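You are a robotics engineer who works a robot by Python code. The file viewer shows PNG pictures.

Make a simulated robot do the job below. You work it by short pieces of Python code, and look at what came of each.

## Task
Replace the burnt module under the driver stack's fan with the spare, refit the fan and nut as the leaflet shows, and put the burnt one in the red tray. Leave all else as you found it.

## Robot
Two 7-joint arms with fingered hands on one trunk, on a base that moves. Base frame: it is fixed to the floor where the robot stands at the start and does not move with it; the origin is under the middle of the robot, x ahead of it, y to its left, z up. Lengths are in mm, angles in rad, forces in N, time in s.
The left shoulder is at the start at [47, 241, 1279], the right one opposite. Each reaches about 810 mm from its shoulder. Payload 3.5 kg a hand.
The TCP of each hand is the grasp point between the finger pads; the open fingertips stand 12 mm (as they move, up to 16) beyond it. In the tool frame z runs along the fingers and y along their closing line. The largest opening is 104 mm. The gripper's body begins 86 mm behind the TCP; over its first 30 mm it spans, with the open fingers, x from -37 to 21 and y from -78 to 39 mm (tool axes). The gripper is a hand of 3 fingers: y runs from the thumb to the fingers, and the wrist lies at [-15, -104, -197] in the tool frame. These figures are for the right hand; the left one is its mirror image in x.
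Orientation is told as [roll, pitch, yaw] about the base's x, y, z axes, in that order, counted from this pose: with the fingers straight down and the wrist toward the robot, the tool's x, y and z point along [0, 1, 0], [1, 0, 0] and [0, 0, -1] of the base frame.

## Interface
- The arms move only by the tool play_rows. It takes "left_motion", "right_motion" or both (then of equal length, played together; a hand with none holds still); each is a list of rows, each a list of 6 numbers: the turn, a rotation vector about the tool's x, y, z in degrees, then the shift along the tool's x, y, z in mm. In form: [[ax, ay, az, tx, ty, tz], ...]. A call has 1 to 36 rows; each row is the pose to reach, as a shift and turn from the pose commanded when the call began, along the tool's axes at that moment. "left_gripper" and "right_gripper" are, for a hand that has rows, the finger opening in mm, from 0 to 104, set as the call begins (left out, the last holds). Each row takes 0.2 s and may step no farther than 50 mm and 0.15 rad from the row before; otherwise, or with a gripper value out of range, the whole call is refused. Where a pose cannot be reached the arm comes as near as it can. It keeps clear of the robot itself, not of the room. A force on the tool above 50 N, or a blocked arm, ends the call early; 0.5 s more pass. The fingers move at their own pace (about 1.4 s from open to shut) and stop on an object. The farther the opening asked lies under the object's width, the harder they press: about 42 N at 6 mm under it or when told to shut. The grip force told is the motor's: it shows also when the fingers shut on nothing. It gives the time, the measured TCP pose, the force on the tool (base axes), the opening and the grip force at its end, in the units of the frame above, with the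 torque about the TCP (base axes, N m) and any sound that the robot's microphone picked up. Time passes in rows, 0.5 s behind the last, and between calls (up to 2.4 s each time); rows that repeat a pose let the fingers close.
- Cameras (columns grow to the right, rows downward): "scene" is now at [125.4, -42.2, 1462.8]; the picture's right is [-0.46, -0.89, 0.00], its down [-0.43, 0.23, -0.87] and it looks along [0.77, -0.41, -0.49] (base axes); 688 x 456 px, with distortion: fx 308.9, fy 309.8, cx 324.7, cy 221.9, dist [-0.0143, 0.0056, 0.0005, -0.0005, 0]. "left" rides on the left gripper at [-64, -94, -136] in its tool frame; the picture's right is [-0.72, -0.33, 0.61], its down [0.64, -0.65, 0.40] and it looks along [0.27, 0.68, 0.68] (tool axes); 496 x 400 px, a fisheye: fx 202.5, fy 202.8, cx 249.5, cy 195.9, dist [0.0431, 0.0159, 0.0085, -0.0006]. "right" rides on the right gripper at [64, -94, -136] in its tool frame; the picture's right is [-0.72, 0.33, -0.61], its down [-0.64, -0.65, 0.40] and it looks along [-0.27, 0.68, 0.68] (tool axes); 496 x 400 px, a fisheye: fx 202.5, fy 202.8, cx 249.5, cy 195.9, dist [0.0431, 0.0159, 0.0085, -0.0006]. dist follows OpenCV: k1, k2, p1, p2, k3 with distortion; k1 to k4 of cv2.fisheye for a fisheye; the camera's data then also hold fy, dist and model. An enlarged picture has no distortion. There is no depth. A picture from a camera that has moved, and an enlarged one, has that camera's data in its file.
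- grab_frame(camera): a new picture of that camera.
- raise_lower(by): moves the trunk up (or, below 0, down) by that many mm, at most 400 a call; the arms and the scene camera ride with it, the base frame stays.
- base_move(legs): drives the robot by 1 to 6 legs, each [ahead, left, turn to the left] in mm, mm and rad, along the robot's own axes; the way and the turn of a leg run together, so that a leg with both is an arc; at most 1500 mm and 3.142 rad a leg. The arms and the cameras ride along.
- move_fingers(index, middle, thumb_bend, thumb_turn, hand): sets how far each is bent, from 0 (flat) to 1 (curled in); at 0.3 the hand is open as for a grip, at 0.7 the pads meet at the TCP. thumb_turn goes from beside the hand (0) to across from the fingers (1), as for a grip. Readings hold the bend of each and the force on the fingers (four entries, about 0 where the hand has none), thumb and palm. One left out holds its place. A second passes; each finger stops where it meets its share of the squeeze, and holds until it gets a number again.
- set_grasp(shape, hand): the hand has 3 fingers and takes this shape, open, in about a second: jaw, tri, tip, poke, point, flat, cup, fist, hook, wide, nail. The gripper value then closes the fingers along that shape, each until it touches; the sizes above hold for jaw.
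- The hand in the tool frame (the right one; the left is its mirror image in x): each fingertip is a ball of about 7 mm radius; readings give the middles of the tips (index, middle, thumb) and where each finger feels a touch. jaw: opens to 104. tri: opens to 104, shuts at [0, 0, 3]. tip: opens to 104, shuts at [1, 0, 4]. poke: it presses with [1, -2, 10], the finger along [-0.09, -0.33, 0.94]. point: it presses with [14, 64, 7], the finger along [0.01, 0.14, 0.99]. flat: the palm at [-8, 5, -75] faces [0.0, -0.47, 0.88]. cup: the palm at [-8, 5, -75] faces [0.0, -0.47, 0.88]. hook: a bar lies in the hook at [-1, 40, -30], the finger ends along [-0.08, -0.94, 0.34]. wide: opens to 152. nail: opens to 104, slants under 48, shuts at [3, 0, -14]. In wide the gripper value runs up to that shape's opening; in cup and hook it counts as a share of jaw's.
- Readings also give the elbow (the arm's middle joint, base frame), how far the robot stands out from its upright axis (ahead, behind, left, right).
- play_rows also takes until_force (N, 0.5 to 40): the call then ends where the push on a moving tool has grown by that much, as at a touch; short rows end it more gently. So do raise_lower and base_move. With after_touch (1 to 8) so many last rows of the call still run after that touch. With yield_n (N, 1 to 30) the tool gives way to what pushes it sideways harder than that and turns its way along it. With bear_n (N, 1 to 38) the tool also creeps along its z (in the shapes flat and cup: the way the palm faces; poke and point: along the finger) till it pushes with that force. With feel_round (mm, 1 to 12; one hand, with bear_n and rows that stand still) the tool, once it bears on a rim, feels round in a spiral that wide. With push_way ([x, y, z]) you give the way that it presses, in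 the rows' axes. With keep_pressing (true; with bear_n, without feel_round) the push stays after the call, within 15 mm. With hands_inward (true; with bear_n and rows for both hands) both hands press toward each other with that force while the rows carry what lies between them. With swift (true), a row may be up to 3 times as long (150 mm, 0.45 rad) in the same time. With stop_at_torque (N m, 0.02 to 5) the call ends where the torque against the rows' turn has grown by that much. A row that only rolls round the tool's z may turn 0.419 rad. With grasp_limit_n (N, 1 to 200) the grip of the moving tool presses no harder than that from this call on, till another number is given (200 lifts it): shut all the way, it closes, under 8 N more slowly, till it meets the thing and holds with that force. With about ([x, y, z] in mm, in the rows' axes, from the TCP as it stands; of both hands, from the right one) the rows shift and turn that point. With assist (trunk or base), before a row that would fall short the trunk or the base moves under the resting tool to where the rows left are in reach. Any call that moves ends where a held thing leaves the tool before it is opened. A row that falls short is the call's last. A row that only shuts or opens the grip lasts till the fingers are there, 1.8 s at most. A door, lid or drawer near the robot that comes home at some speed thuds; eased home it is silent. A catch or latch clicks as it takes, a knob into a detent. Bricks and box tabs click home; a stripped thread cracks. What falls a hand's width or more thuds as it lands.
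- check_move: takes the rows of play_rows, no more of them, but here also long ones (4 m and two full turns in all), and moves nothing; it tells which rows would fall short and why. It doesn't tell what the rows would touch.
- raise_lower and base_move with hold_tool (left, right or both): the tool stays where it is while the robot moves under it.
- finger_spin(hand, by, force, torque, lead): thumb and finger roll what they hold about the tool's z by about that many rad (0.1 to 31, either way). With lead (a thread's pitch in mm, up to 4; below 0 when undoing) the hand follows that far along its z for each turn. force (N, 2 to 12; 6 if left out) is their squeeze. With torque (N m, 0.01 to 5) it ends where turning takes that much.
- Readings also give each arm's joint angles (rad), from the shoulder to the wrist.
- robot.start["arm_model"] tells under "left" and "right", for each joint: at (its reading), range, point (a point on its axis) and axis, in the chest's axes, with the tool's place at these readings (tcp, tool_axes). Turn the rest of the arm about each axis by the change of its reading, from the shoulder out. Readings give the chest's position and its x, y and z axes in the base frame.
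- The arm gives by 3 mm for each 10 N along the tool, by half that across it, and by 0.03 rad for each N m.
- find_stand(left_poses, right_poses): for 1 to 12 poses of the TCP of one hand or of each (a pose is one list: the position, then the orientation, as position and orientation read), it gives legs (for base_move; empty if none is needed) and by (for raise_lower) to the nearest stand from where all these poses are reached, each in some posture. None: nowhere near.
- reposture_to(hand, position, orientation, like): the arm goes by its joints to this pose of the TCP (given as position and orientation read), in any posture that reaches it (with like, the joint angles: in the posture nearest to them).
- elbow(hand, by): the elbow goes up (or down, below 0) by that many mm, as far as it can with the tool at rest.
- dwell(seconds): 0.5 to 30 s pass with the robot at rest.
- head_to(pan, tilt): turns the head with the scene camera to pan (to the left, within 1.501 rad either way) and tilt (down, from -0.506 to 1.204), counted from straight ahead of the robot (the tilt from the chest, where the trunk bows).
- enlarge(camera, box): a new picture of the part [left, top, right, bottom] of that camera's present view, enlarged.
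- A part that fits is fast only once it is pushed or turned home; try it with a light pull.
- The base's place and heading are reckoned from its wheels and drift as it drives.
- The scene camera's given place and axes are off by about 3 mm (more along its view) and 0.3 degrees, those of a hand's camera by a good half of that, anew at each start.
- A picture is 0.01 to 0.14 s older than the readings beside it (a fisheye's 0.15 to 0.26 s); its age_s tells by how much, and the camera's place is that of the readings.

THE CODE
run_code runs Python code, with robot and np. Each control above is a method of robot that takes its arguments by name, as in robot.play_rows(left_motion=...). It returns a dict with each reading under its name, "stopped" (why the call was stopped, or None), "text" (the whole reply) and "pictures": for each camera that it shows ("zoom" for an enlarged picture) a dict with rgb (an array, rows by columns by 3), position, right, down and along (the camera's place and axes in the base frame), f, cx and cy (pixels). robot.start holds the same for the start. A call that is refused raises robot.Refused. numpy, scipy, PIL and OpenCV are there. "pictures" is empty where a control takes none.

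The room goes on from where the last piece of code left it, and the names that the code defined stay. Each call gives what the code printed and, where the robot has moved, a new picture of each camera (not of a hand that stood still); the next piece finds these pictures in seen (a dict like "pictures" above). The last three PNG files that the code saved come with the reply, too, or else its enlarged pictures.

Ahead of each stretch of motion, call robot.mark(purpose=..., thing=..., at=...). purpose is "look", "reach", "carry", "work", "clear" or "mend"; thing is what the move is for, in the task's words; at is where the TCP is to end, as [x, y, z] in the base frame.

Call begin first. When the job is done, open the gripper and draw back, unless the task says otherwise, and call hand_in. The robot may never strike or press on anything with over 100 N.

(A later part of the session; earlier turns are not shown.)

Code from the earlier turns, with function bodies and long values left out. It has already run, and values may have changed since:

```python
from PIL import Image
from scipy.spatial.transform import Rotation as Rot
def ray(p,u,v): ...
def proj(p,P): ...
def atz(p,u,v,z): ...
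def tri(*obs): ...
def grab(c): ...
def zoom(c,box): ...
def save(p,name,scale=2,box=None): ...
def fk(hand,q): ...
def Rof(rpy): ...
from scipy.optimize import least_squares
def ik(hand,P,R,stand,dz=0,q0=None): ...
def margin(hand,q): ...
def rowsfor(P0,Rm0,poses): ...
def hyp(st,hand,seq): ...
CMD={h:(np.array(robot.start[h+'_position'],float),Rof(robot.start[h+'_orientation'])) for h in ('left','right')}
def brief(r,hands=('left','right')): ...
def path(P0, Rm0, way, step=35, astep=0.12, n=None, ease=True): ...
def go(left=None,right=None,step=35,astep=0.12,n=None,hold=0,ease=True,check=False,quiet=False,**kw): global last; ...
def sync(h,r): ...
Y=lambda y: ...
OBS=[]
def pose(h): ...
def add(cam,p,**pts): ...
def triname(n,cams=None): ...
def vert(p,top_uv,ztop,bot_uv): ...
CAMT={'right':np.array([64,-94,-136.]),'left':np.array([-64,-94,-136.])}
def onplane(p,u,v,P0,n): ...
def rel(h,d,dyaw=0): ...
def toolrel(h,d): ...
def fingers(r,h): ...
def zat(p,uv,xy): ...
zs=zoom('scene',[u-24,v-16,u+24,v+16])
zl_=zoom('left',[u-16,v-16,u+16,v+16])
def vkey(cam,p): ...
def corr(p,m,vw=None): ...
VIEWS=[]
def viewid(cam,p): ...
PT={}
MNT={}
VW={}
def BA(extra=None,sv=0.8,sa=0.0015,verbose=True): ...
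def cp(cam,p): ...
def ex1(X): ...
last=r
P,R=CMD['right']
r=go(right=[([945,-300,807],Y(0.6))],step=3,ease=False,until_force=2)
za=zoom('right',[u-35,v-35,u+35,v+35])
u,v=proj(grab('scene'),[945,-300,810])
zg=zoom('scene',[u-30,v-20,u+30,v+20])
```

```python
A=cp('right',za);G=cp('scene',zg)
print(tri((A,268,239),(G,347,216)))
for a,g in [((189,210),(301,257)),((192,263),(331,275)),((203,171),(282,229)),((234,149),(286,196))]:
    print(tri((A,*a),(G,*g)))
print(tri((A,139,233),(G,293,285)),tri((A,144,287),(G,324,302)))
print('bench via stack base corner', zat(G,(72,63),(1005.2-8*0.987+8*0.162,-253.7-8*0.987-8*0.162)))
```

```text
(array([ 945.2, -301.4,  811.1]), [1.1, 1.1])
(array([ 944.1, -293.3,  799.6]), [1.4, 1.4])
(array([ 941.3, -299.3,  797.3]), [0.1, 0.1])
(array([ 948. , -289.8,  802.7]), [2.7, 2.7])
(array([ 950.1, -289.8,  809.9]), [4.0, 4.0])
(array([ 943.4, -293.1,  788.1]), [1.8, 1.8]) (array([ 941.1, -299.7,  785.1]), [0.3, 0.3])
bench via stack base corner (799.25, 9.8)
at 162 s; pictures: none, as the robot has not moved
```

```python
u,v=proj(grab('left'),[945,-300,810]);print(u,v)
zf=zoom('left',[u-16,v-16,min(u+16,495),v+16]);Lc=cp('left',zf)
print([proj(Lc,[945,-301,z]).round() for z in (800,806,812,818)])
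```

```text
470.1430025845506 91.02084991303353
[array([361., 451.]), array([367., 441.]), array([374., 430.]), array([380., 419.])]
at 162 s; pictures: 126_zoom.png
```

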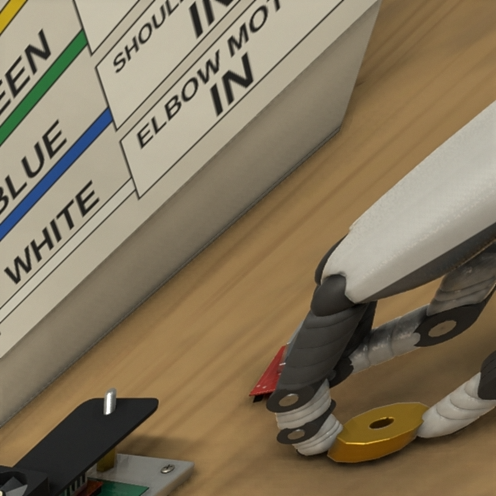

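```python
print(tri((A,268,239),(G,347,216),(Lc,381,423)),'stud',zat(Lc,(111.5,393),(1043.9,-243.4)))
r=go(right=[rel('right',[0,0,-8])],step=2.5,ease=False,until_force=4);fingers(r,'right')
NUTPOSE=pose('right')
u,v=proj(grab('right'),[945,-300,810]);za=zoom('right',[u-35,v-35,u+35,v+35])
```

```text
(array([ 943.5, -301.1,  814.8]), [1.9, 0.9, 1.2]) stud (867.1, 0.7)
t 163.2 stopped: stopped in row 3 (right hand): the force on the tool changed by as much as was asked; the commanded pose now lies on the row's line, as far along as the tool got
  right [945.5, -299.7, 816.0] [0.003, 0.002, 0.607] F [0.5, -0.1, 0.9] M [-0.02, -0.04, -0.02] w 21.5 g 8.2 q [-0.007, 0.735, -0.346, 1.909, 0.709, -0.89, -0.101]
  > right joints allow a turn about the tool's z of: [1.396, -3.316]
  > stopped in row 3 (right hand): the force on the tool changed by as much as was asked; the commanded pose now lies on the row's line, as far along as the tool got
  tips [[-0.5, 15.0, 4.1], [-8.8, -2.6, -59.0], [0.0, -20.4, 3.1]] ff [7.4, 0.0, 0.0, 0.0, 7.6, 0.1] ['right_touch: [[0.0, 10.4, 3.9], -, [-0.3, -13.0, 4.2]]']
at 163 s; pictures: scene, 129_zoom.png
```

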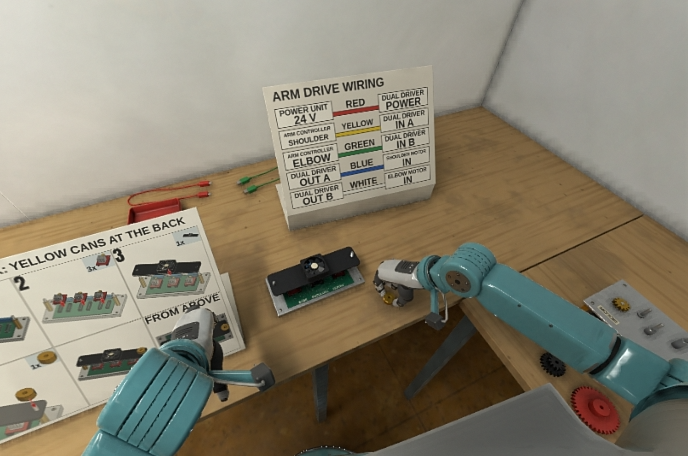

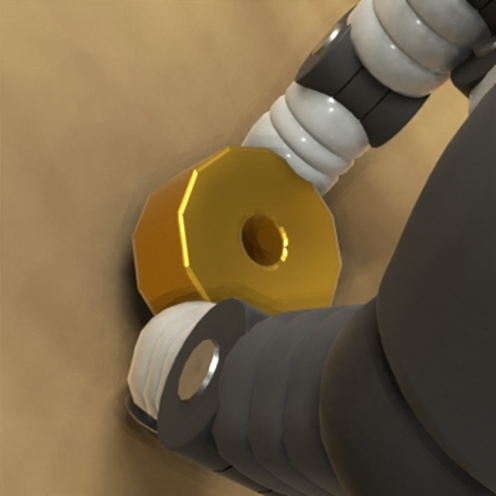

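```python
robot.mark(purpose='clear',thing='nut',at=[975,-385,905])
r=go(right=[rel('right',[0,0,1.0])],n=1,hold=1,right_gripper=42,quiet=True)
P,R=CMD['right']
r=go(right=[(P+[0,0,30],R),([975,-385,905],Y(0.7))],step=30,right_gripper=44)
FAN=np.array([1029.05,-152.5,869.5]);TH=0.1625
ex=np.array([np.cos(TH),np.sin(TH),0]);ey=np.array([-np.sin(TH),np.cos(TH),0])
G=FAN-1.3*ey+0.5*ex
robot.mark(purpose='reach',thing='fan',at=[G[0],G[1],866.5])
way=[([930,-70,935],Y(TH)),([G[0]-15,G[1]+10,920],Y(TH)),([G[0],G[1],897],Y(TH))]
go(left=way,check=True)
r=go(left=way,step=30,left_gripper=72,hold=2);fingers(r,'left')
u,v=proj(grab('right'),FAN);za=zoom('right',[u-45,v-45,u+45,v+45])
u,v=proj(grab('left'),FAN);zb=zoom('left',[u-60,v-60,u+60,v+60])
```

```text
t 166.0 stopped: None
  right [973.7, -386.3, 904.5] [0.001, 0.001, 0.695] F [0.6, -0.3, 0.4] M [-0.04, 0.02, -0.01] w 44.1 g 0.0 q [0.045, 1.035, -0.18, 1.904, 1.197, -0.946, -0.335]
  > right joints allow a turn about the tool's z of: [2.618, -2.967]
10 rows every row is in reach
left fingertips at the last pose, as now bent (base frame): [[1087.0, -151.0, 895.0], [1086.0, -134.0, 893.0], [971.0, -164.0, 895.0]]
t 168.9 stopped: None
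  left [1029.8, -153.7, 896.9] [-0.002, -0.001, 0.161] F [0.8, 0.5, 0.2] M [-0.01, 0.02, -0.01] w 72.5 g 0.1 q [0.918, -0.215, -1.281, 1.18, 0.112, -1.504, 1.361]
  > left joints allow a turn about the tool's z of: [1.92, -0.349]
  tips [[-6.1, 43.1, 3.7], [11.3, 42.5, 4.6], [-0.1, -43.6, 3.0]] ff [0.0, 0.0, 0.1, 0.0, 0.0, 0.0] []
at 169 s; pictures: scene, right, left, 136_zoom.png, 138_zoom.png
```

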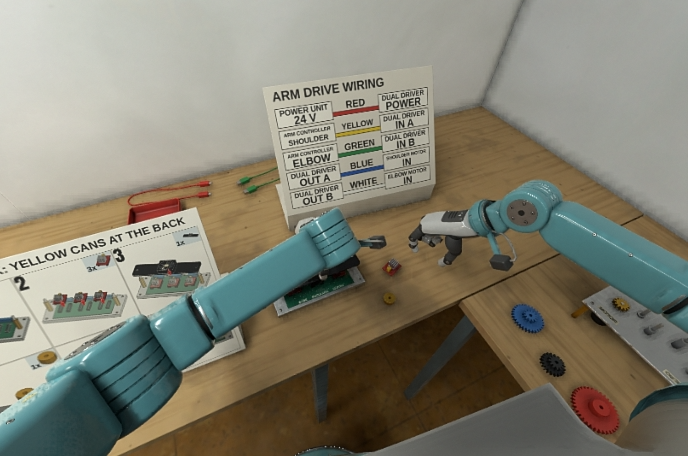

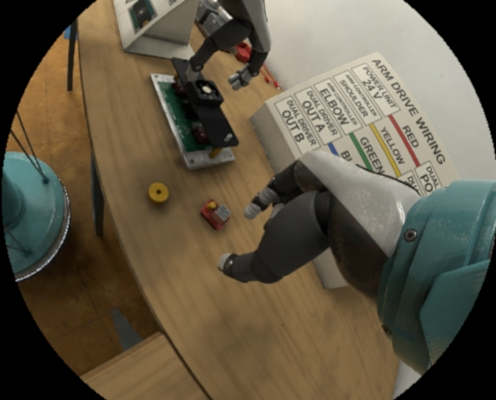

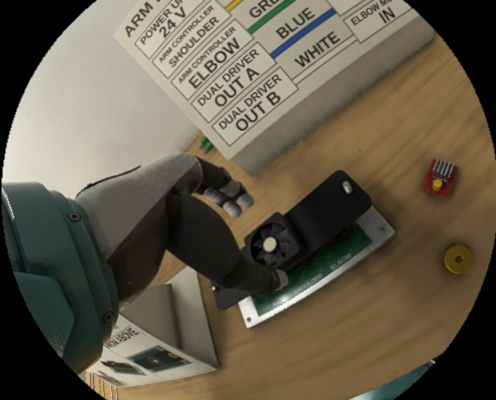

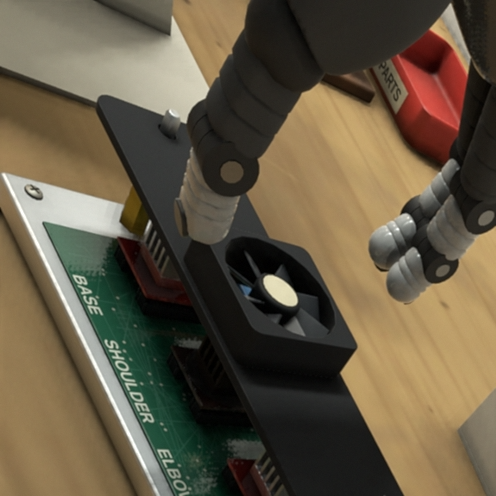

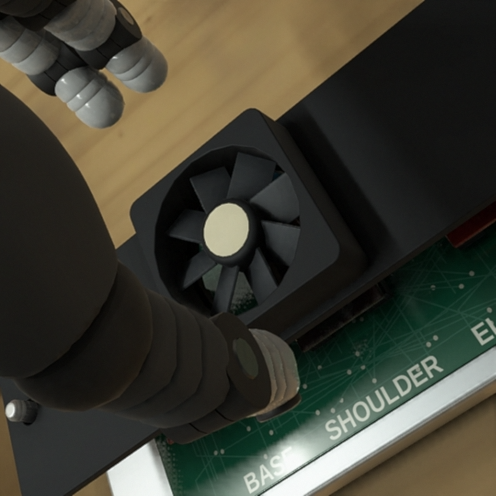

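```python
add('right',za,hub=(280.5,291),pinL=(171,114),sFL=(33,191),gFL=(43,222))
add('left',zb,hub=(226,229.5),pinL=(12,409))
Lg=grab('left')
zc=zoom('left',[325,165,405,245]);zd=zoom('left',[415,150,495,230]);ze=zoom('right',[175,115,255,195])
```

```text
at 169 s; pictures: 141_zoom.png, 142_zoom.png, 143_zoom.png
```

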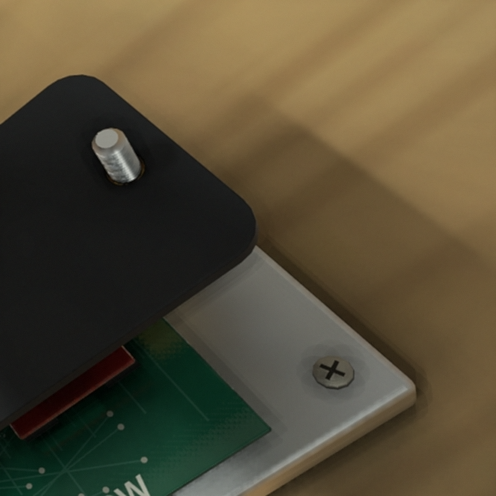

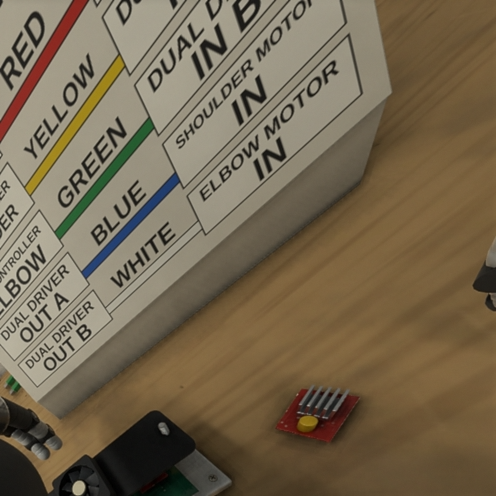

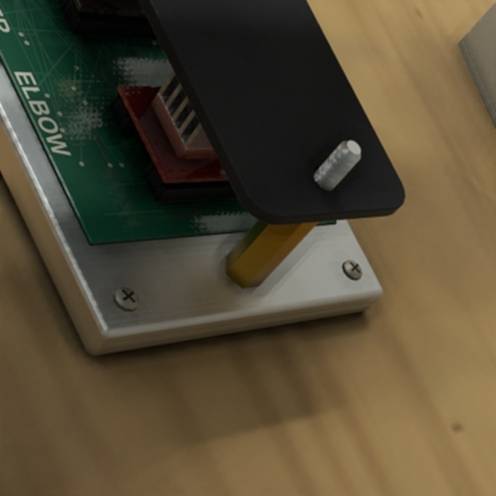

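```python
add('left',zc,stud=(107,138),sFR=(333,370.5),gFR=(272,431))
add('right',ze,stud=(353.5,147.5),sFR=(127,296),sBR=(353,269),gFR=(89,245))
add('left',zd,spA=(278,426),spB=(330,443),spC=(362,396))
def ex1(X): return np.r_[(X['nut'][:2]-X['nut2'][:2])/0.3,(X['nut'][:2]-X['stud'][:2])/0.3,(X['sFL'][2]-X['sFR'][2])/0.2,(X['sBR'][2]-X['sFR'][2])/0.2,(X['gBR'][2]-X['gFR'][2])/0.2]
BA(ex1)
for n in ['hub','pinL','stud','sFL','sFR','sBR','gFL','gFR','spA','h1']: print(n,PT[n].round(1))
P,R=pose('left');print('hub in tool',R.T@(PT['hub']-P), 'cam in tool',R.T@(Lg['position']-P))
d=PT['pinL']-PT['stud'];print(np.arctan2(d[1],d[0])-np.pi/2,np.linalg.norm(d[:2]))
```

```text
cost 16.9 worst [('spA', 'left', np.float64(2.29)), ('spC', 'left', np.float64(0.95)), ('gFR', 'scene', np.float64(0.81)), ('gFL', 'right', np.float64(0.7))]
scene [ 0.48  0.68 -0.07] [-0.6  0.7 -2. ]
left [ 1.7  -0.78 -2.45] [0.2 0.5 0.4]
right [-0.78  0.16 -2.71] [-1.4 -0.8  0.7]
0 scene [ 665.6  -81.6 1434.1] [-0.14 -0.07 -0.09] [-0.4  0.3  0.2]
1 right [ 909.5 -233.9 1091.2] [-0.18 -0.29 -0.19] [-0.4  0.2 -0. ]
2 left [ 781.4  -34.8 1071. ] [-0.13 -0.02 -0.04] [ 0.2  0.1 -0.2]
3 right [ 943.3 -197.3 1033.3] [-0.43  0.79 -0.17] [0.8 0.5 0.2]
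4 right [1075.7 -353.  1009.9] [ 0.66 -0.01  0.68] [ 0.1 -0.2 -0.5]
5 right [ 830.3 -302.1  951.3] [0. 0. 0.] [-0.  0. -0.]
6 right [ 859.5 -397.7 1041.8] [ 0.27  0.48 -0.21] [-0.   0.  -0.3]
7 left [ 946.6 -230.9 1032.1] [-0.02 -0.9   0.06] [-0.3 -0.  -0.1]
hub [1028.7 -152.4  869.9]
pinL [1013.8  -61.6  862.8]
stud [1043.9 -243.3  868.6]
sFL [973.9 -64.3 812.8]
sFR [1005.  -253.6  812.8]
sBR [1083.7 -241.2  812.8]
gFL [974.3 -80.5 812.5]
gFR [ 999.3 -238.2  812.7]
spA [1022.3 -314.6  808.6]
h1 [1024.4 -330.3  825.8]
hub in tool [ 1.50378342 -0.90448644 26.99166867] cam in tool [ -63.1346663   -94.36433974 -135.16843306]
0.16390847952707466 184.08114176882145
at 169 s; pictures: none, as the robot has not moved
```

```python
P,R=CMD['left']
r=go(left=[(P+R@[0,-0.5,30],Y(TH+0.002))],step=8,until_force=6,left_gripper=64)
if not r['stopped']:
    r=go(left=[rel('left',[0,0,0])],n=1,hold=6,left_gripper=40,grasp_limit_n=16);fingers(r,'left');print(r['left_mean force'])
u,v=proj(grab('right'),FAN);za=zoom('right',[u-45,v-45,u+45,v+45])
u,v=proj(grab('left'),FAN);zb=zoom('left',[u-60,v-60,u+60,v+60])
```

```text
t 170.6 stopped: None
  left [1028.8, -154.2, 868.5] [-0.002, -0.001, 0.161] F [0.7, 0.1, -0.4] M [-0.04, -0.04, -0.02] w 65.6 g 0.0 q [0.993, -0.206, -1.47, 1.103, 0.248, -1.405, 1.501]
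  > left joints allow a turn about the tool's z of: [1.92, -0.349]
t 172.7 stopped: None
  left [1029.7, -154.1, 869.5] [-0.002, -0.001, 0.161] F [2.1, 1.0, -0.4] M [0.0, -0.04, 0.01] w 43.4 g 15.7 q [0.993, -0.206, -1.47, 1.101, 0.248, -1.405, 1.499]
  > left joints allow a turn about the tool's z of: [1.92, -0.349]
  tips [[-6.2, 30.3, 4.6], [10.8, 29.3, 4.4], [-0.1, -31.7, 3.5]] ff [10.4, 6.5, 0.0, 0.0, 14.4, 0.0] ['left_touch: [[-6.3, 24.0, 3.6], [10.6, 23.1, 3.8], [-0.7, -26.2, 3.0]]']
[1.63, 0.03, 0.01]
at 173 s; pictures: scene, left, 147_zoom.png, 149_zoom.png
```

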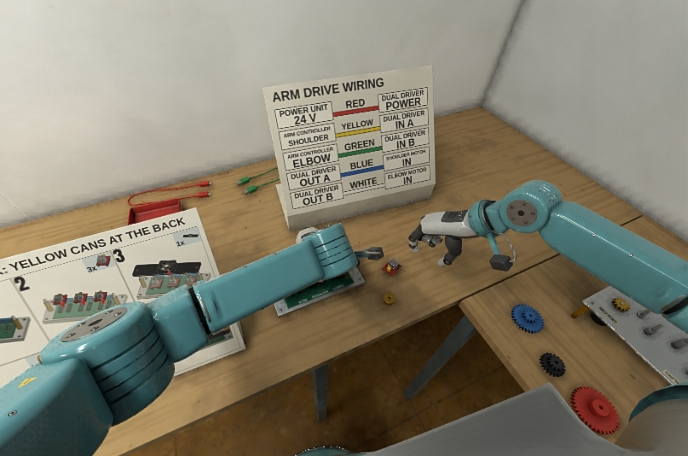

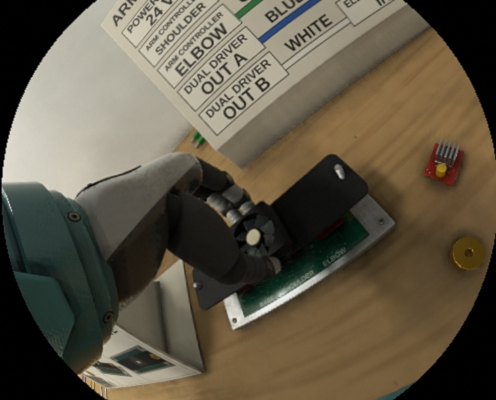

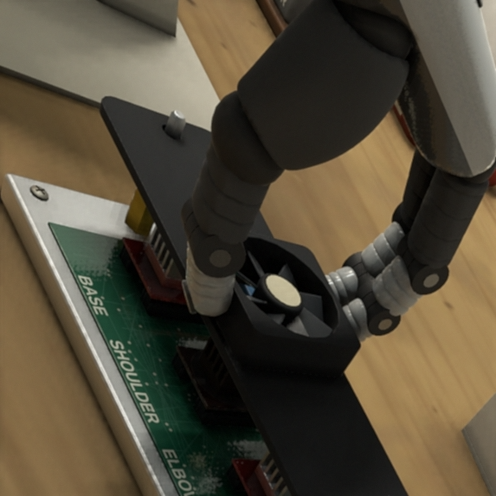

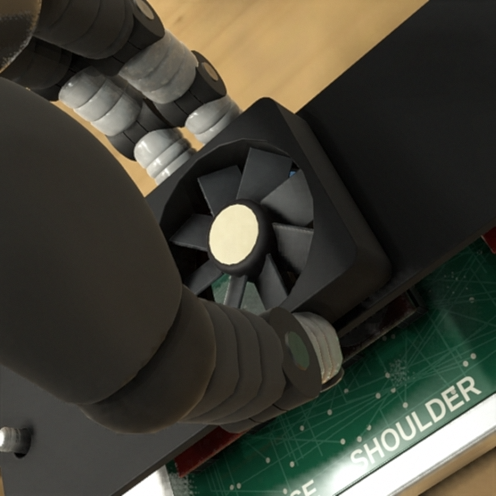

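```python
FANPOSE=CMD['left'];FANREAD=pose('left');FANQ=last['left_joint angles']
refR=zoom('left',[320,150,372,202]);refL=zoom('left',[180,262,226,308]);refFull=grab('left')
robot.mark(purpose='carry',thing='fan',at=[875,15,905])
r=go(left=[rel('left',[0,0,24])],step=5,until_force=8,hold=1);fingers(r,'left')
a=zoom('left',[320,150,372,202]);
u,v=proj(grab('right'),FAN);za=zoom('right',[u-45,v-45,u+45,v+65])
save(refR,'r1.png',1);save(a,'r2.png',1);save(za,'r3.png',1)
```

```text
t 174.7 stopped: None
  left [1029.1, -155.2, 892.0] [-0.002, -0.001, 0.161] F [0.2, 0.0, -0.5] M [0.01, 0.01, -0.02] w 43.3 g 16.4 q [1.073, -0.19, -1.513, 1.166, 0.34, -1.452, 1.536]
  > left joints allow a turn about the tool's z of: [1.92, -0.349]
  tips [[-6.0, 28.2, 4.3], [10.8, 29.3, 4.4], [-0.1, -31.7, 3.5]] ff [9.8, 6.0, 0.1, 0.0, 15.7, 0.0] ['left_touch: [[-6.6, 23.9, 4.4], [11.7, 24.1, 4.4], [0.3, -27.1, 2.7]]']
at 175 s; pictures: scene, left, r1.png, r2.png, r3.png
```

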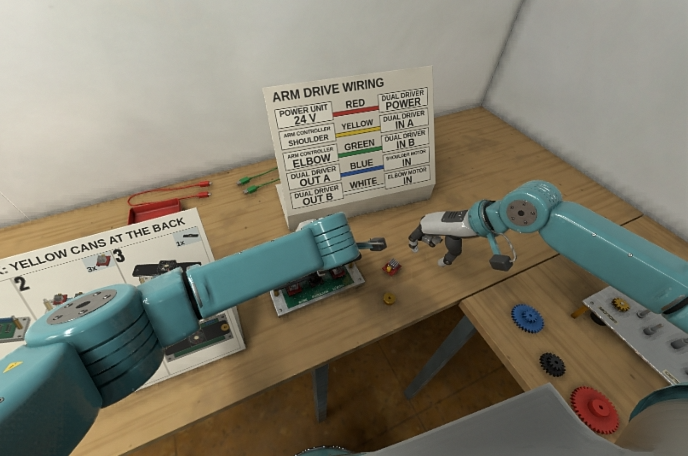

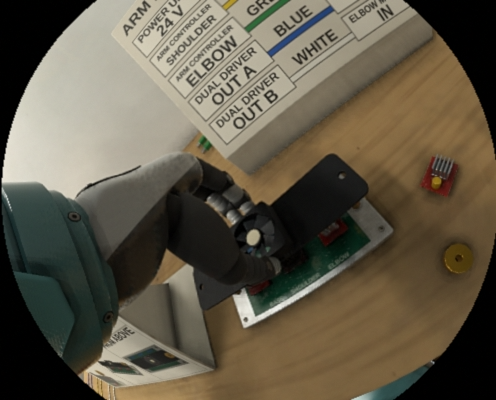

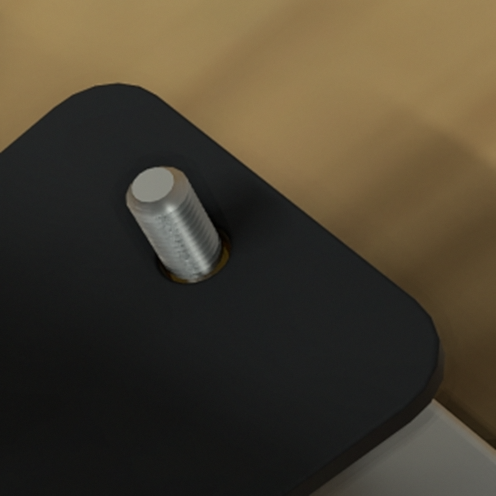

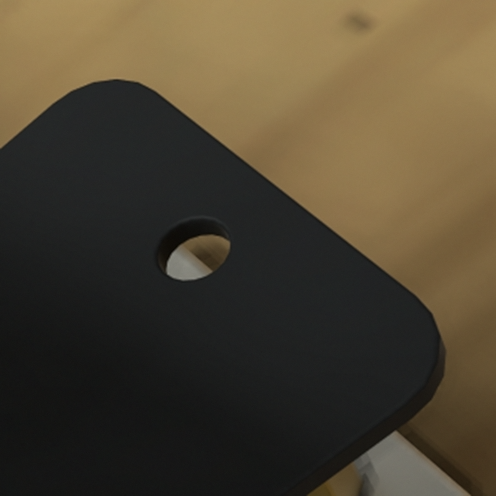

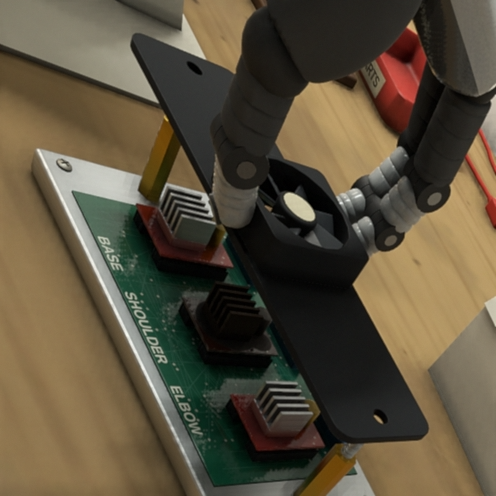

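```python
way=[([1000,-150,900],Y(TH)),([920,-120,902],Y(TH)),([850,20,900],Y(TH))]
go(left=way,check=True)
r=go(left=way,step=30,hold=1);fingers(r,'left')
za=zoom('scene',[262,240,368,316]);
MOD=np.array([1029,-152.5,828])
u,v=proj(grab('right'),MOD);zb=zoom('right',[u-38,v-42,u+42,v+58])
u,v=proj(grab('left'),MOD);zc=zoom('left',[u-60,v-60,u+60,v+60])
```

```text
10 rows left hand would fall short: row 10 (row 10: the arm would meet the robot's body; short by 5.0 mm and 0.0 rad; the last pose is in reach with the trunk moved by 50.0 mm; with assist the robot looks for a place from which the rows are in reach)
left fingertips at the last pose, as now bent (base frame): [[878.0, 18.0, 896.0], [876.0, 35.0, 896.0], [819.0, 14.0, 897.0]]
t 177.6 stopped: None
  left [851.2, 20.2, 900.0] [-0.004, -0.001, 0.161] F [0.0, -0.9, -1.4] M [0.0, -0.03, 0.0] w 43.3 g 15.7 q [0.923, 0.456, -1.702, 2.29, 0.159, -1.873, 1.817]
  > left joints allow a turn about the tool's z of: [1.745, 0.0]
  tips [[-6.0, 28.2, 4.3], [10.8, 29.3, 4.4], [-0.1, -31.7, 3.5]] ff [9.6, 5.8, 0.0, 0.0, 15.5, 0.0] ['left_touch: [[-6.6, 24.1, 4.2], [10.7, 23.7, 4.0], [-0.2, -25.8, 2.9]]']
at 178 s; pictures: scene, left, 161_zoom.png, 163_zoom.png, 165_zoom.png
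```

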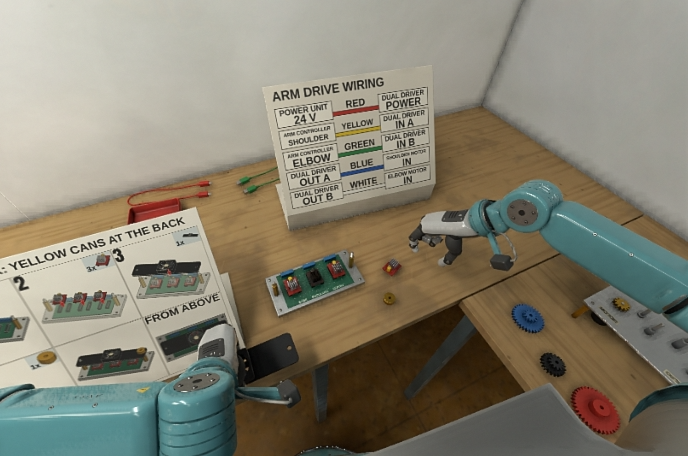

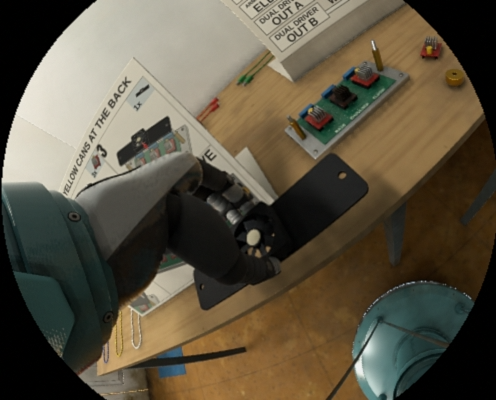

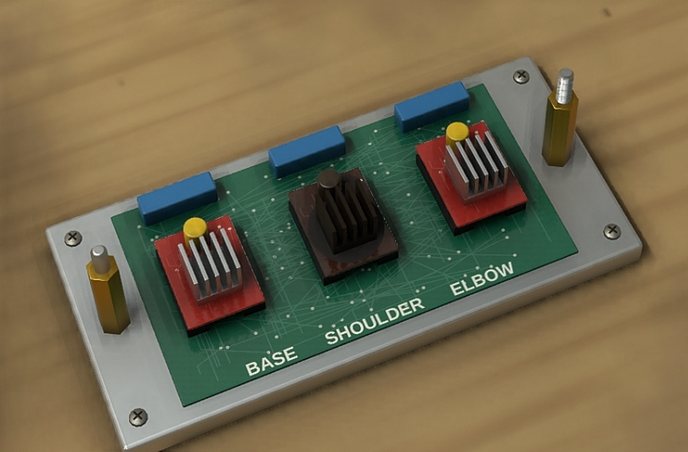

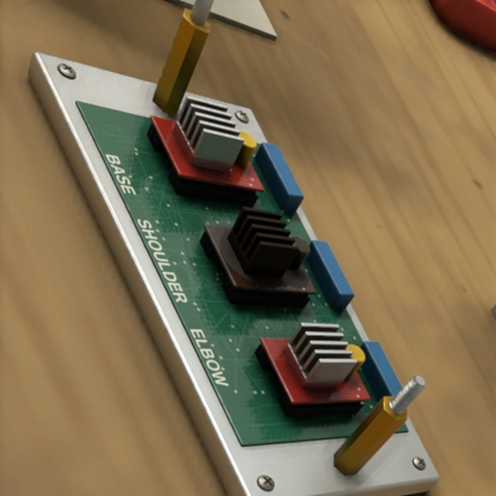

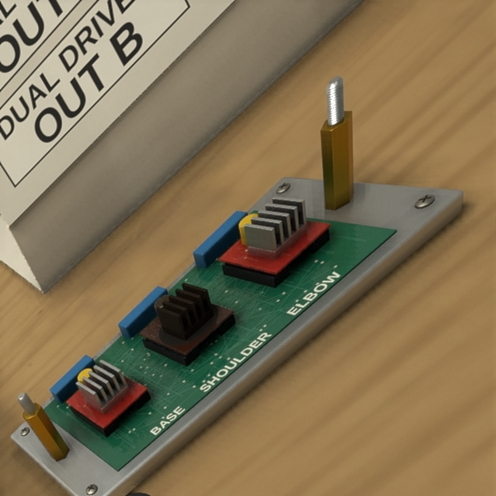

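```python
add('scene',za,sFL=(138,416),sFR=(612,231),sBL=(72,238),sBR=(521,76),gFL=(183,406),gFR=(578,252),gBL=(111,216),gBR=(483,83),stud=(566,73),pinL=(98,250))
add('right',zb,sFL=(66,71),sFR=(266,482),sBL=(242,116),sBR=(419.5,463),gFL=(76,101),gFR=(241,445),stud=(420,381))
add('left',zc,sFL=(91.5,489),sFR=(424.5,201),sBL=(25,431),sBR=(283,187),gFL=(118,471),gFR=(398,230),stud=(335,79),pinL=(24,395))
u,v=proj(grab('scene'),MOD);zd=zoom('scene',[u-33,v-22,u+33,v+22])
u,v=proj(grab('right'),MOD);ze=zoom('right',[u-20,v-20,u+20,v+20])
u,v=proj(grab('left'),MOD);zf=zoom('left',[u-20,v-20,u+20,v+20])
def bright(p,name,g=0.55):
    im=(255*(p['rgb']/255.)**g).astype(np.uint8);Image.fromarray(im).save(name)
bright(zd,'a.png');bright(ze,'b.png');bright(zf,'c.png')
```

```text
at 178 s; pictures: a.png, b.png, c.png
```

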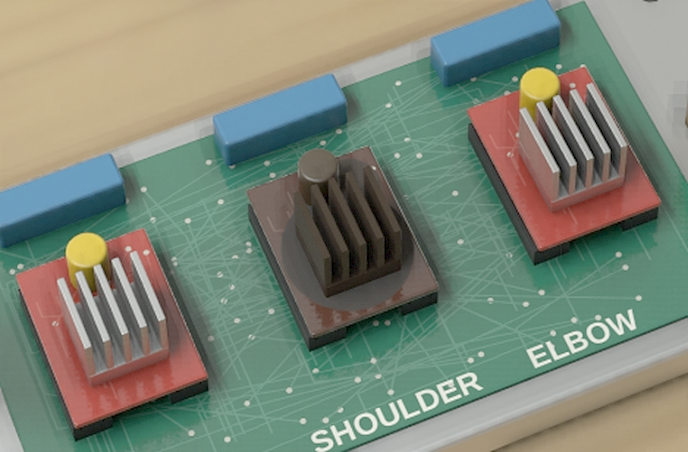

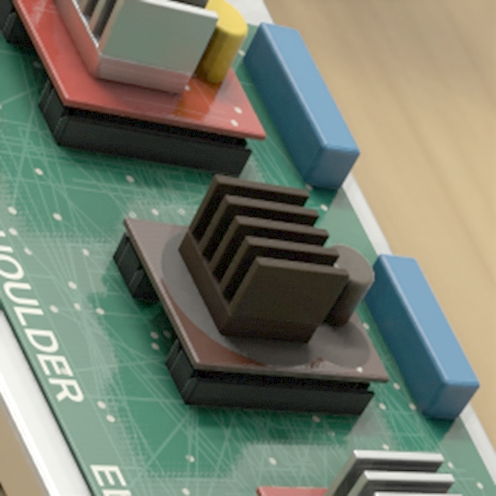

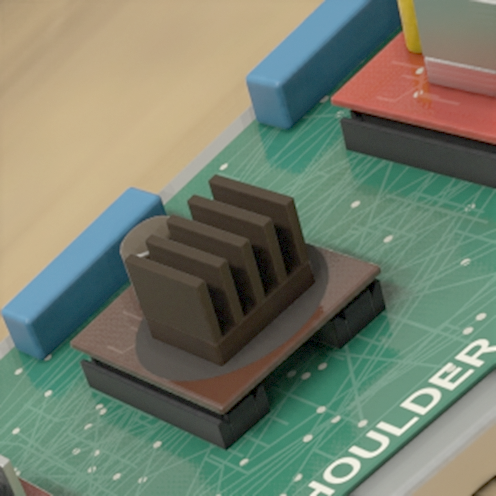

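```python
add('scene',zd,mBL=(248,187),mBR=(369,146),mFR=(438,288),mFL=(307,335),lBL=(16,274),lBR=(145,229),lFR=(208,377),lFL=(73,427),rBL=(468,108),rBR=(585,68),rFR=(661,203),rFL=(535,249))
add('right',ze,mFL=(124,218),mFR=(194,367),mBR=(388,378),lFR=(65,102),lBR=(265,135),rFL=(258,488),hFL=(217,175),hBL=(308,191),hFR=(257,262),hBR=(348,273))
add('left',zf,mBL=(72,344),mFL=(222,408),mFR=(381,270),rBL=(333,99),hBL=(126,256),hFL=(197,283),hFR=(298,196),hBR=(212,175))
OBS[:]=[o for o in OBS if not (o[1]=='left' and o[0] in('spA','spB','spC') and abs(o[2]['position'][0]-946.6)<1)]
def ex1(X):
    return np.r_[(X['nut'][:2]-X['nut2'][:2])/0.3,(X['nut'][:2]-X['stud'][:2])/0.3,[(X[k][2]-X['sFR'][2])/0.2 for k in('sFL','sBR','sBL')],[(X[k][2]-X['gFR'][2])/0.2 for k in('gFL','gBR','gBL')],
      [(X[a+b][2]-X['mFL'][2])/0.3 for a in 'lr' for b in('FL','FR','BL','BR')]]
BA(ex1)
def stackframe():
    global O,TH,ex,ey
    O=(PT['sFL']+PT['sFR']+PT['sBL']+PT['sBR'])/4;d=PT['sFL']+PT['sBL']-PT['sFR']-PT['sBR'];TH=np.arctan2(d[1],d[0])-np.pi/2
    ex=np.array([np.cos(TH),np.sin(TH),0]);ey=np.array([-np.sin(TH),np.cos(TH),0])
stackframe();print(O,TH)
def sf(P): d=np.array(P)-O;return np.array([d@ex,d@ey,P[2]]).round(2)
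def ws(x,y,z): return np.array([O[0],O[1],0])+x*ex+y*ey+[0,0,z]
for n in sorted(PT): print(n,sf(PT[n]))
```

```text
cost 30.3 worst [('pinL', 'left', np.float64(0.99)), ('pinL', 'right', np.float64(0.88)), ('gFR', 'scene', np.float64(0.83)), ('stud', 'right', np.float64(0.73))]
scene [0.81 0.61 0.59] [-1.   0.7 -2.4]
left [ 1.6  -0.5  -2.62] [0.5 0.8 0.6]
right [-0.7   0.03 -2.72] [-1.5 -1.1  0.2]
0 scene [ 665.6  -81.6 1434.1] [-0.05 -0.05 -0.11] [-0.2  0.1  0.2]
1 right [ 909.5 -233.9 1091.2] [-0.2  -0.36 -0.25] [-0.5  0.3 -0.1]
2 left [ 781.4  -34.8 1071. ] [ 0.08 -0.15 -0.05] [ 0.2 -0.  -0.1]
3 right [ 943.3 -197.3 1033.3] [-0.47  0.71 -0.3 ] [0.9 0.6 0.2]
4 right [1075.7 -353.  1009.9] [ 0.72 -0.08  0.84] [ 0.1 -0.4 -0.4]
5 right [ 830.3 -302.1  951.3] [-0. -0. -0.] [-0.  0. -0.]
6 right [ 859.5 -397.7 1041.8] [ 0.35  0.73 -0.11] [ 0.   0.1 -0.1]
7 left [ 946.6 -230.9 1032.1] [ 0.08 -1.03  0.18] [-0.4 -0.2 -0.1]
8 scene [ 665.8  -81.9 1433.7] [-0.06 -0.11 -0.01] [-0.2  0.2  0.1]
9 left [ 768.   -58.4 1036.2] [-0.42  0.3  -0.12] [ 0.1  0.3 -0.3]
[1028.8757891  -152.6402816   812.71364959] 0.16233480027322988
gBL [ 43.27  79.44 812.89]
gBR [ 42.29 -79.87 812.91]
gFL [-42.56  79.71 812.87]
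gFR [-43.08 -79.66 812.89]
h1 [ -33.16 -174.66  825.81]
h2 [ -26.45 -191.45  825.69]
h3 [ -43.41 -197.71  825.99]
h4 [ -49.66 -180.89  825.91]
hBL [  5.4    8.4  839.75]
hBR [  5.37  -8.38 839.56]
hFL [-12.33   8.56 839.85]
hFR [-13.3   -9.01 839.87]
hub [-4.2000e-01  1.5000e-01  8.7026e+02]
lBL [ 20.31  68.57 822.07]
lBR [ 19.83  38.99 822.32]
lFL [-19.65  69.23 822.07]
lFR [-19.78  38.82 822.07]
mBL [ 22.07  13.71 820.2 ]
mBR [ 19.69 -14.98 822.68]
mFL [-19.19  14.99 822.07]
mFR [-19.46 -14.88 821.55]
nut [-2.0000e-02 -9.1930e+01  8.7303e+02]
nut2 [-3.0000e-02 -9.1940e+01  8.7613e+02]
pinL [-4.5000e-01  9.1780e+01  8.6333e+02]
rBL [ 20.44 -39.6  821.99]
rBR [ 19.79 -68.94 822.07]
rFL [-18.99 -38.88 821.81]
rFR [-19.66 -69.12 822.07]
sBL [ 40.03  96.04 812.69]
sBR [ 39.91 -96.01 812.73]
sFL [-40.03  95.81 812.72]
sFR [-39.91 -95.84 812.71]
spA [ -32.66 -158.77  808.58]
spB [ -60.4  -169.11  808.72]
spC [ -46.37 -206.24  808.87]
spD [ -18.62 -195.76  808.76]
stud [ 1.000e-02 -9.190e+01  8.686e+02]
at 178 s; pictures: none, as the robot has not moved
```

```python
YM=TH-np.pi/2
HS=ws(-3.8,0,837.5)
robot.mark(purpose='reach',thing='burnt module',at=HS.tolist())
way=[([1000,-270,912],Y(-0.35)),(ws(-3.8,-25,900),Y(-1.25)),(ws(-3.8,0,880),Y(YM)),(ws(-3.8,0,864),Y(YM))]
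go(right=way,check=True,step=28)
go(right=way+[(HS,Y(YM))],check=True,step=28)
```

```text
22 rows every row is in reach
right fingertips at the last pose, as now bent (base frame): [[1030.0, -182.0, 860.0], [1016.0, -151.0, 912.0], [1021.0, -125.0, 861.0]]
23 rows every row is in reach
right fingertips at the last pose, as now bent (base frame): [[1030.0, -182.0, 834.0], [1016.0, -151.0, 886.0], [1021.0, -125.0, 835.0]]
at 178 s; pictures: scene
```

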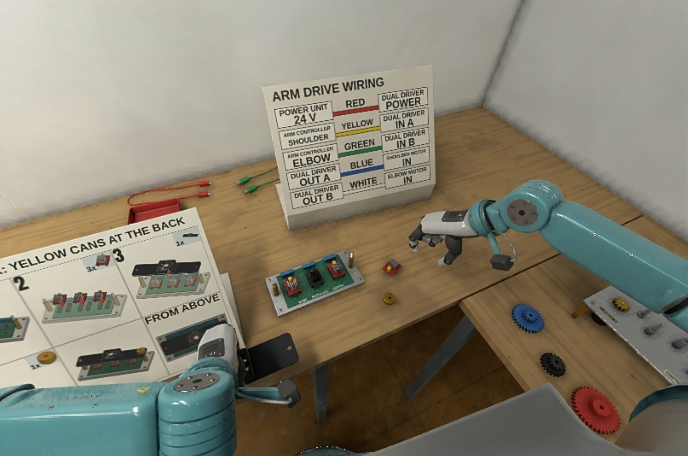

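```python
r=go(right=way,step=28,right_gripper=32,hold=2);fingers(r,'right');print(r['right_elbow'],r['chest position'],r['left_position'])
def look(P,s=(30,20),rr=35,ll=20):
    out={}
    for c,(a,b) in (('scene',s),('right',(rr,rr)),('left',(ll,ll))):
        if a is None: continue
        u,v=proj(grab(c),P);out[c]=zoom(c,[u-a,v-b,u+a,v+b])
    return out
Z=look(ws(0,0,840),s=(45,30),rr=55,ll=25)
```

```text
t 183.6 stopped: None
  right [1025.6, -154.4, 863.4] [0.002, -0.004, -1.411] F [-0.3, 0.2, 0.5] M [0.01, 0.01, 0.0] w 34.3 g 0.1 q [1.094, 0.103, -1.487, 1.187, 0.691, -1.937, 2.534]
  > right joints allow a turn about the tool's z of: [0.873, -2.443]
  tips [[-0.8, 24.4, 4.4], [-8.5, -4.1, -47.5], [-0.6, -24.4, 2.9]] ff [0.0, 0.1, 0.0, 0.0, 0.0, 0.0] []
[863.6, -290.6, 1124.2] [572.3, -62.6, 1281.6] [851.2, 20.3, 899.9]
at 184 s; pictures: scene, right, 178_zoom.png, 180_zoom.png, 182_zoom.png
```

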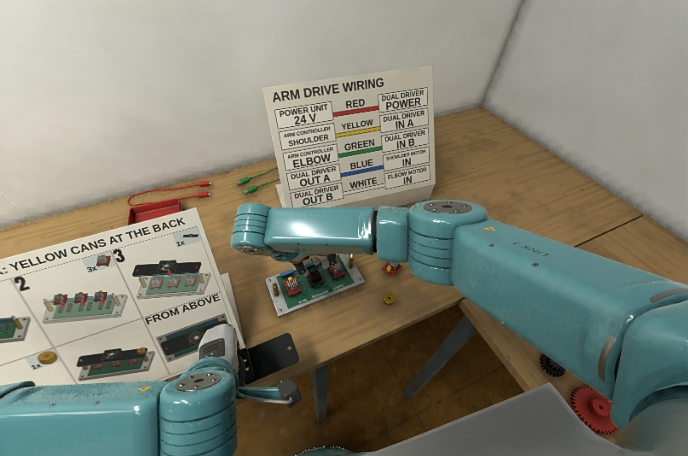

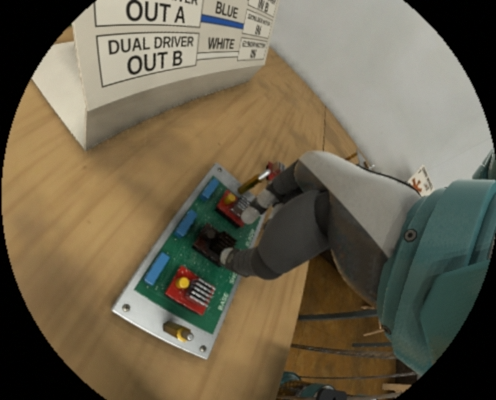

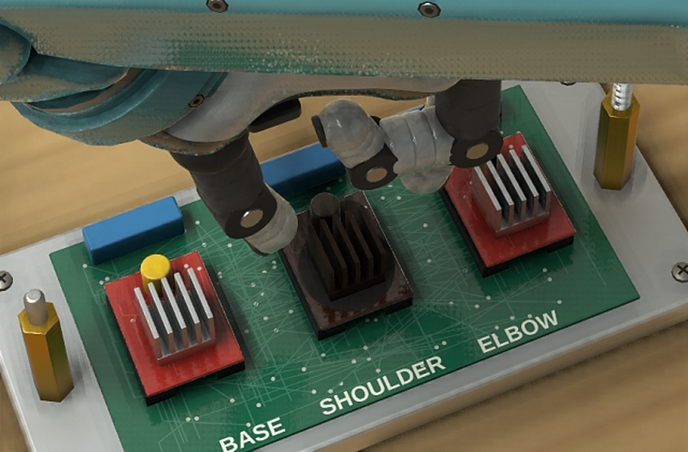

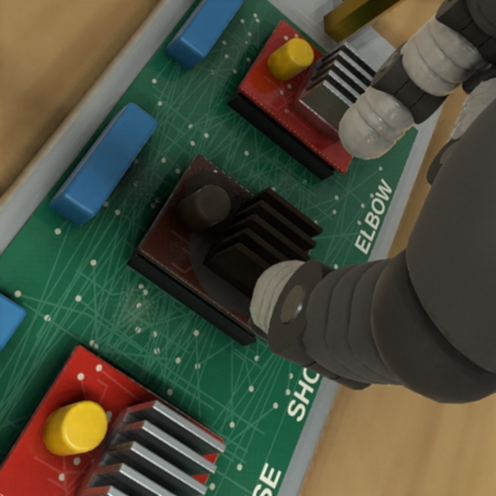

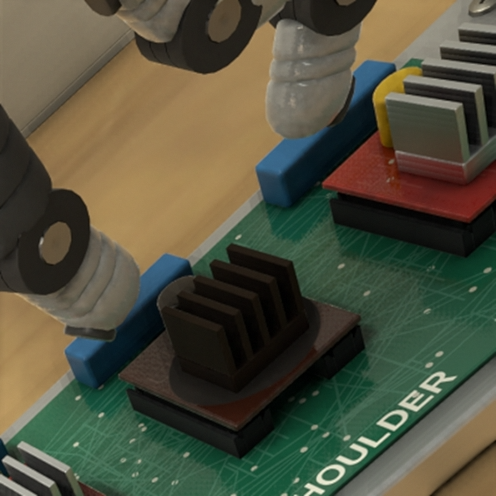

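```python
add('right',Z['right'],mBR=(198,155),mBL=(136,250),lBR=(79,346),rBR=(281,20),rBL=(235,91),rFL=(345,172))
za=zoom('right',[105,265,225,365]);zb=zoom('right',[195,150,245,200])
for p in (za,zb): print([(n,proj(cp('right',p),PT[n]).round()) for n in ['sBL','sFL','gBL','gFL','pinL','sBR','gBR','lBL']])
```

```text
[('sBL', array([165., 185.])), ('sFL', array([418., 308.])), ('gBL', array([206., 111.])), ('gFL', array([451., 246.])), ('pinL', array([381., 262.])), ('sBR', array([ 486., -244.])), ('gBR', array([ 469., -228.])), ('lBL', array([313., 110.]))]
[('sBL', array([-868., 1705.])), ('sFL', array([  21., 2138.])), ('gBL', array([-726., 1446.])), ('gFL', array([ 135., 1920.])), ('pinL', array([-108., 1976.])), ('sBR', array([261., 199.])), ('gBR', array([198., 253.])), ('lBL', array([-349., 1444.]))]
at 184 s; pictures: 184_zoom.png, 185_zoom.png
```

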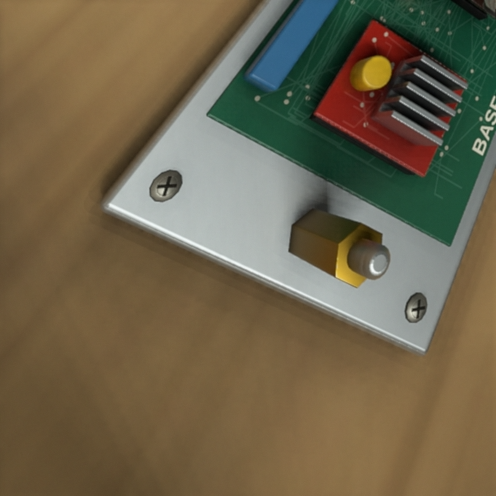

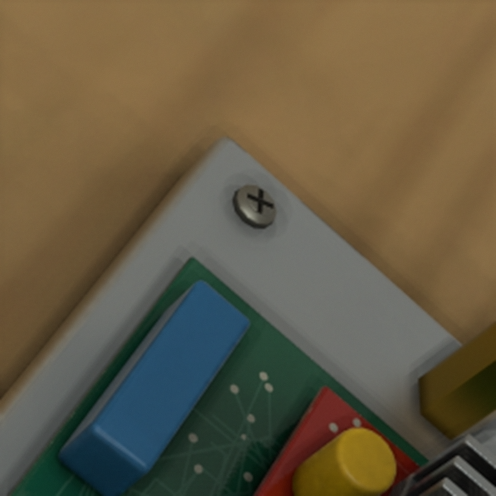

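```python
add('right',za,sBL=(167.5,186),sFL=(418,307),gBL=(207,115),gFL=(451,246),pinL=(379,263),lBL=(313,113),lFL=(425,175),lBR=(371,20))
add('right',zb,sBR=(260.5,201.5),gBR=(192,257),rBR=(325,387))
BA(ex1,verbose=False);stackframe();print(O,TH)
def tcp_cam(h,p):
    v=VW.get(viewid(h,p),np.zeros(6));P,R=pose(h)
    R=Rot.from_rotvec(v[3:]).as_matrix()@R
    return np.array(p['position'])+v[:3]-R@CAMT[h]
print('read',sf(pose('right')[0]),'cam',sf(tcp_cam('right',za)),'cmd',sf(CMD['right'][0]))
Lc=cp('left',Z['left']);Sc=cp('scene',Z['scene']);Rc_=cp('right',Z['right'])
I,e=tri((Lc,305,103),(Rc_,367,131),(Sc,424,170));print('index',sf(I),e)
T,e=tri((Lc,105,295),(Sc,272,229),(Rc_,280,295));print('thumb',sf(T),e)
```

```text
[1028.67551047 -152.56107166  812.56426494] 0.1635721846642133
read [ -3.33  -1.31 863.4 ] cam [ -3.59  -1.37 864.04] cmd [-3.62e+00 -1.10e-01  8.64e+02]
index [ -3.05 -24.77 859.5 ] [0.8, 0.4, 0.6]
thumb [ -1.87  21.66 857.7 ] [0.5, 0.9, 0.5]
at 184 s; pictures: none, as the robot has not moved
```

```python
YM=TH-np.pi/2
P,R=CMD['right']
r=go(right=[(P+1.2*ey-0.4*ex+[0,0,-10],Y(YM)),(P+1.2*ey-0.4*ex+[0,0,-26.5],Y(YM))],step=8,until_force=6)
if not r['stopped']:
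    r=go(right=[rel('right',[0,0,0])],n=1,hold=5,right_gripper=6,grasp_limit_n=28);fingers(r,'right');print(r['right_mean force'],sf(pose('right')[0]))
Z=look(ws(0,0,830),s=(33,22),rr=40,ll=20)
```

```text
t 185.1 stopped: None
  right [1024.8, -152.8, 837.1] [0.002, -0.004, -1.411] F [0.0, -0.4, 0.5] M [0.0, 0.0, -0.02] w 34.3 g 0.1 q [1.058, 0.068, -1.503, 1.096, 0.66, -1.871, 2.524]
  > right joints allow a turn about the tool's z of: [0.698, -2.618]
t 187.1 stopped: None
  right [1025.0, -152.5, 837.0] [0.002, -0.006, -1.411] F [-0.3, -2.2, 0.5] M [-0.04, -0.01, -0.02] w 13.9 g 27.8 q [1.058, 0.065, -1.503, 1.093, 0.658, -1.869, 2.524]
  > right joints allow a turn about the tool's z of: [0.698, -2.618]
  tips [[0.5, 13.1, 3.2], [-8.2, -3.2, -58.4], [0.6, -12.9, 3.0]] ff [25.2, 0.1, 0.0, 0.0, 23.3, 0.0] ['right_touch: [[0.2, 9.7, 4.3], -, [0.2, -8.0, 2.2]]']
[-0.22, -1.08, 0.08] [-3.62e+00  6.60e-01  8.37e+02]
at 187 s; pictures: scene, right, 189_zoom.png, 191_zoom.png, 193_zoom.png
```

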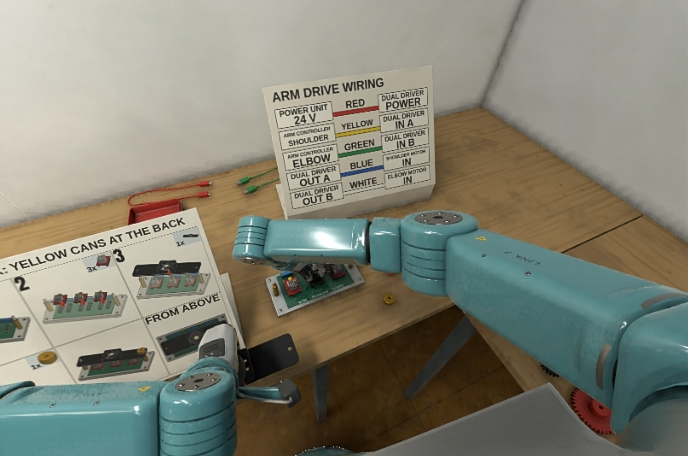

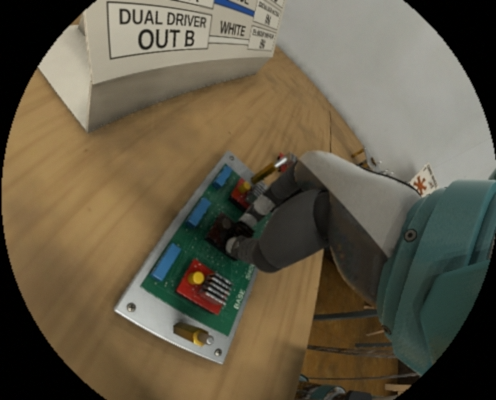

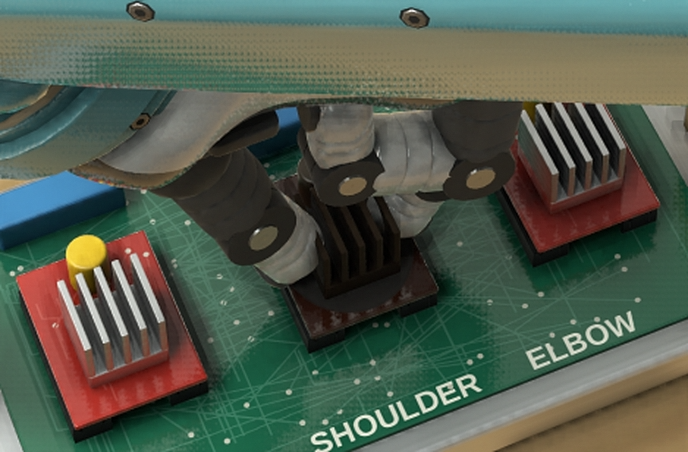

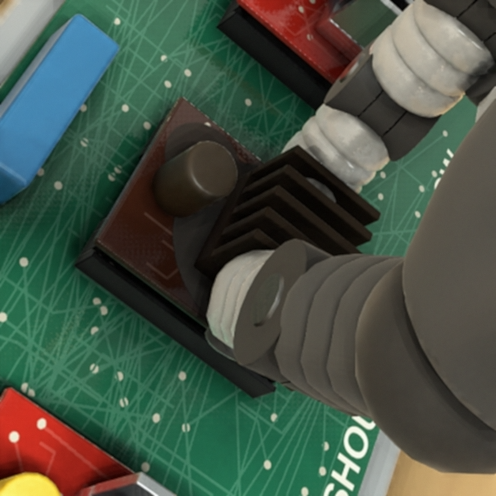

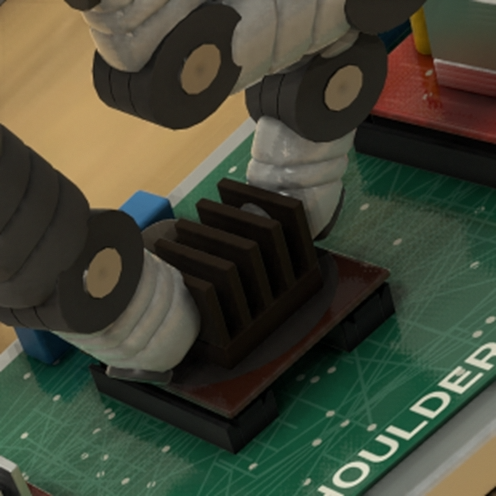

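```python
MODPOSE=CMD['right'];MODREAD=pose('right');ZREF=Z;MODQ=last['right_joint angles']
robot.mark(purpose='work',thing='burnt module',at=(MODPOSE[0]+[0,0,22]).tolist())
r=go(right=[rel('right',[0,0,22])],step=2.5,until_force=32,hold=1);fingers(r,'right')
Z=look(ws(0,0,832),s=(33,22),rr=40,ll=20)
```

```text
t 189.7 stopped: None
  right [1023.6, -151.5, 859.6] [0.002, -0.002, -1.411] F [-0.3, 0.2, -0.6] M [-0.01, -0.01, 0.03] w 13.6 g 28.0 q [1.079, 0.096, -1.477, 1.182, 0.672, -1.937, 2.532]
  > right joints allow a turn about the tool's z of: [0.873, -2.443]
  > heard: pop
  tips [[0.5, 13.1, 3.2], [-8.2, -3.2, -58.4], [0.6, -12.9, 3.0]] ff [24.3, 0.0, 0.0, 0.0, 24.4, 0.0] ['right_touch: [[-0.5, 10.2, 2.6], -, [0.0, -7.8, 1.6]]']
at 190 s; pictures: scene, right, 197_zoom.png, 199_zoom.png, 201_zoom.png
```

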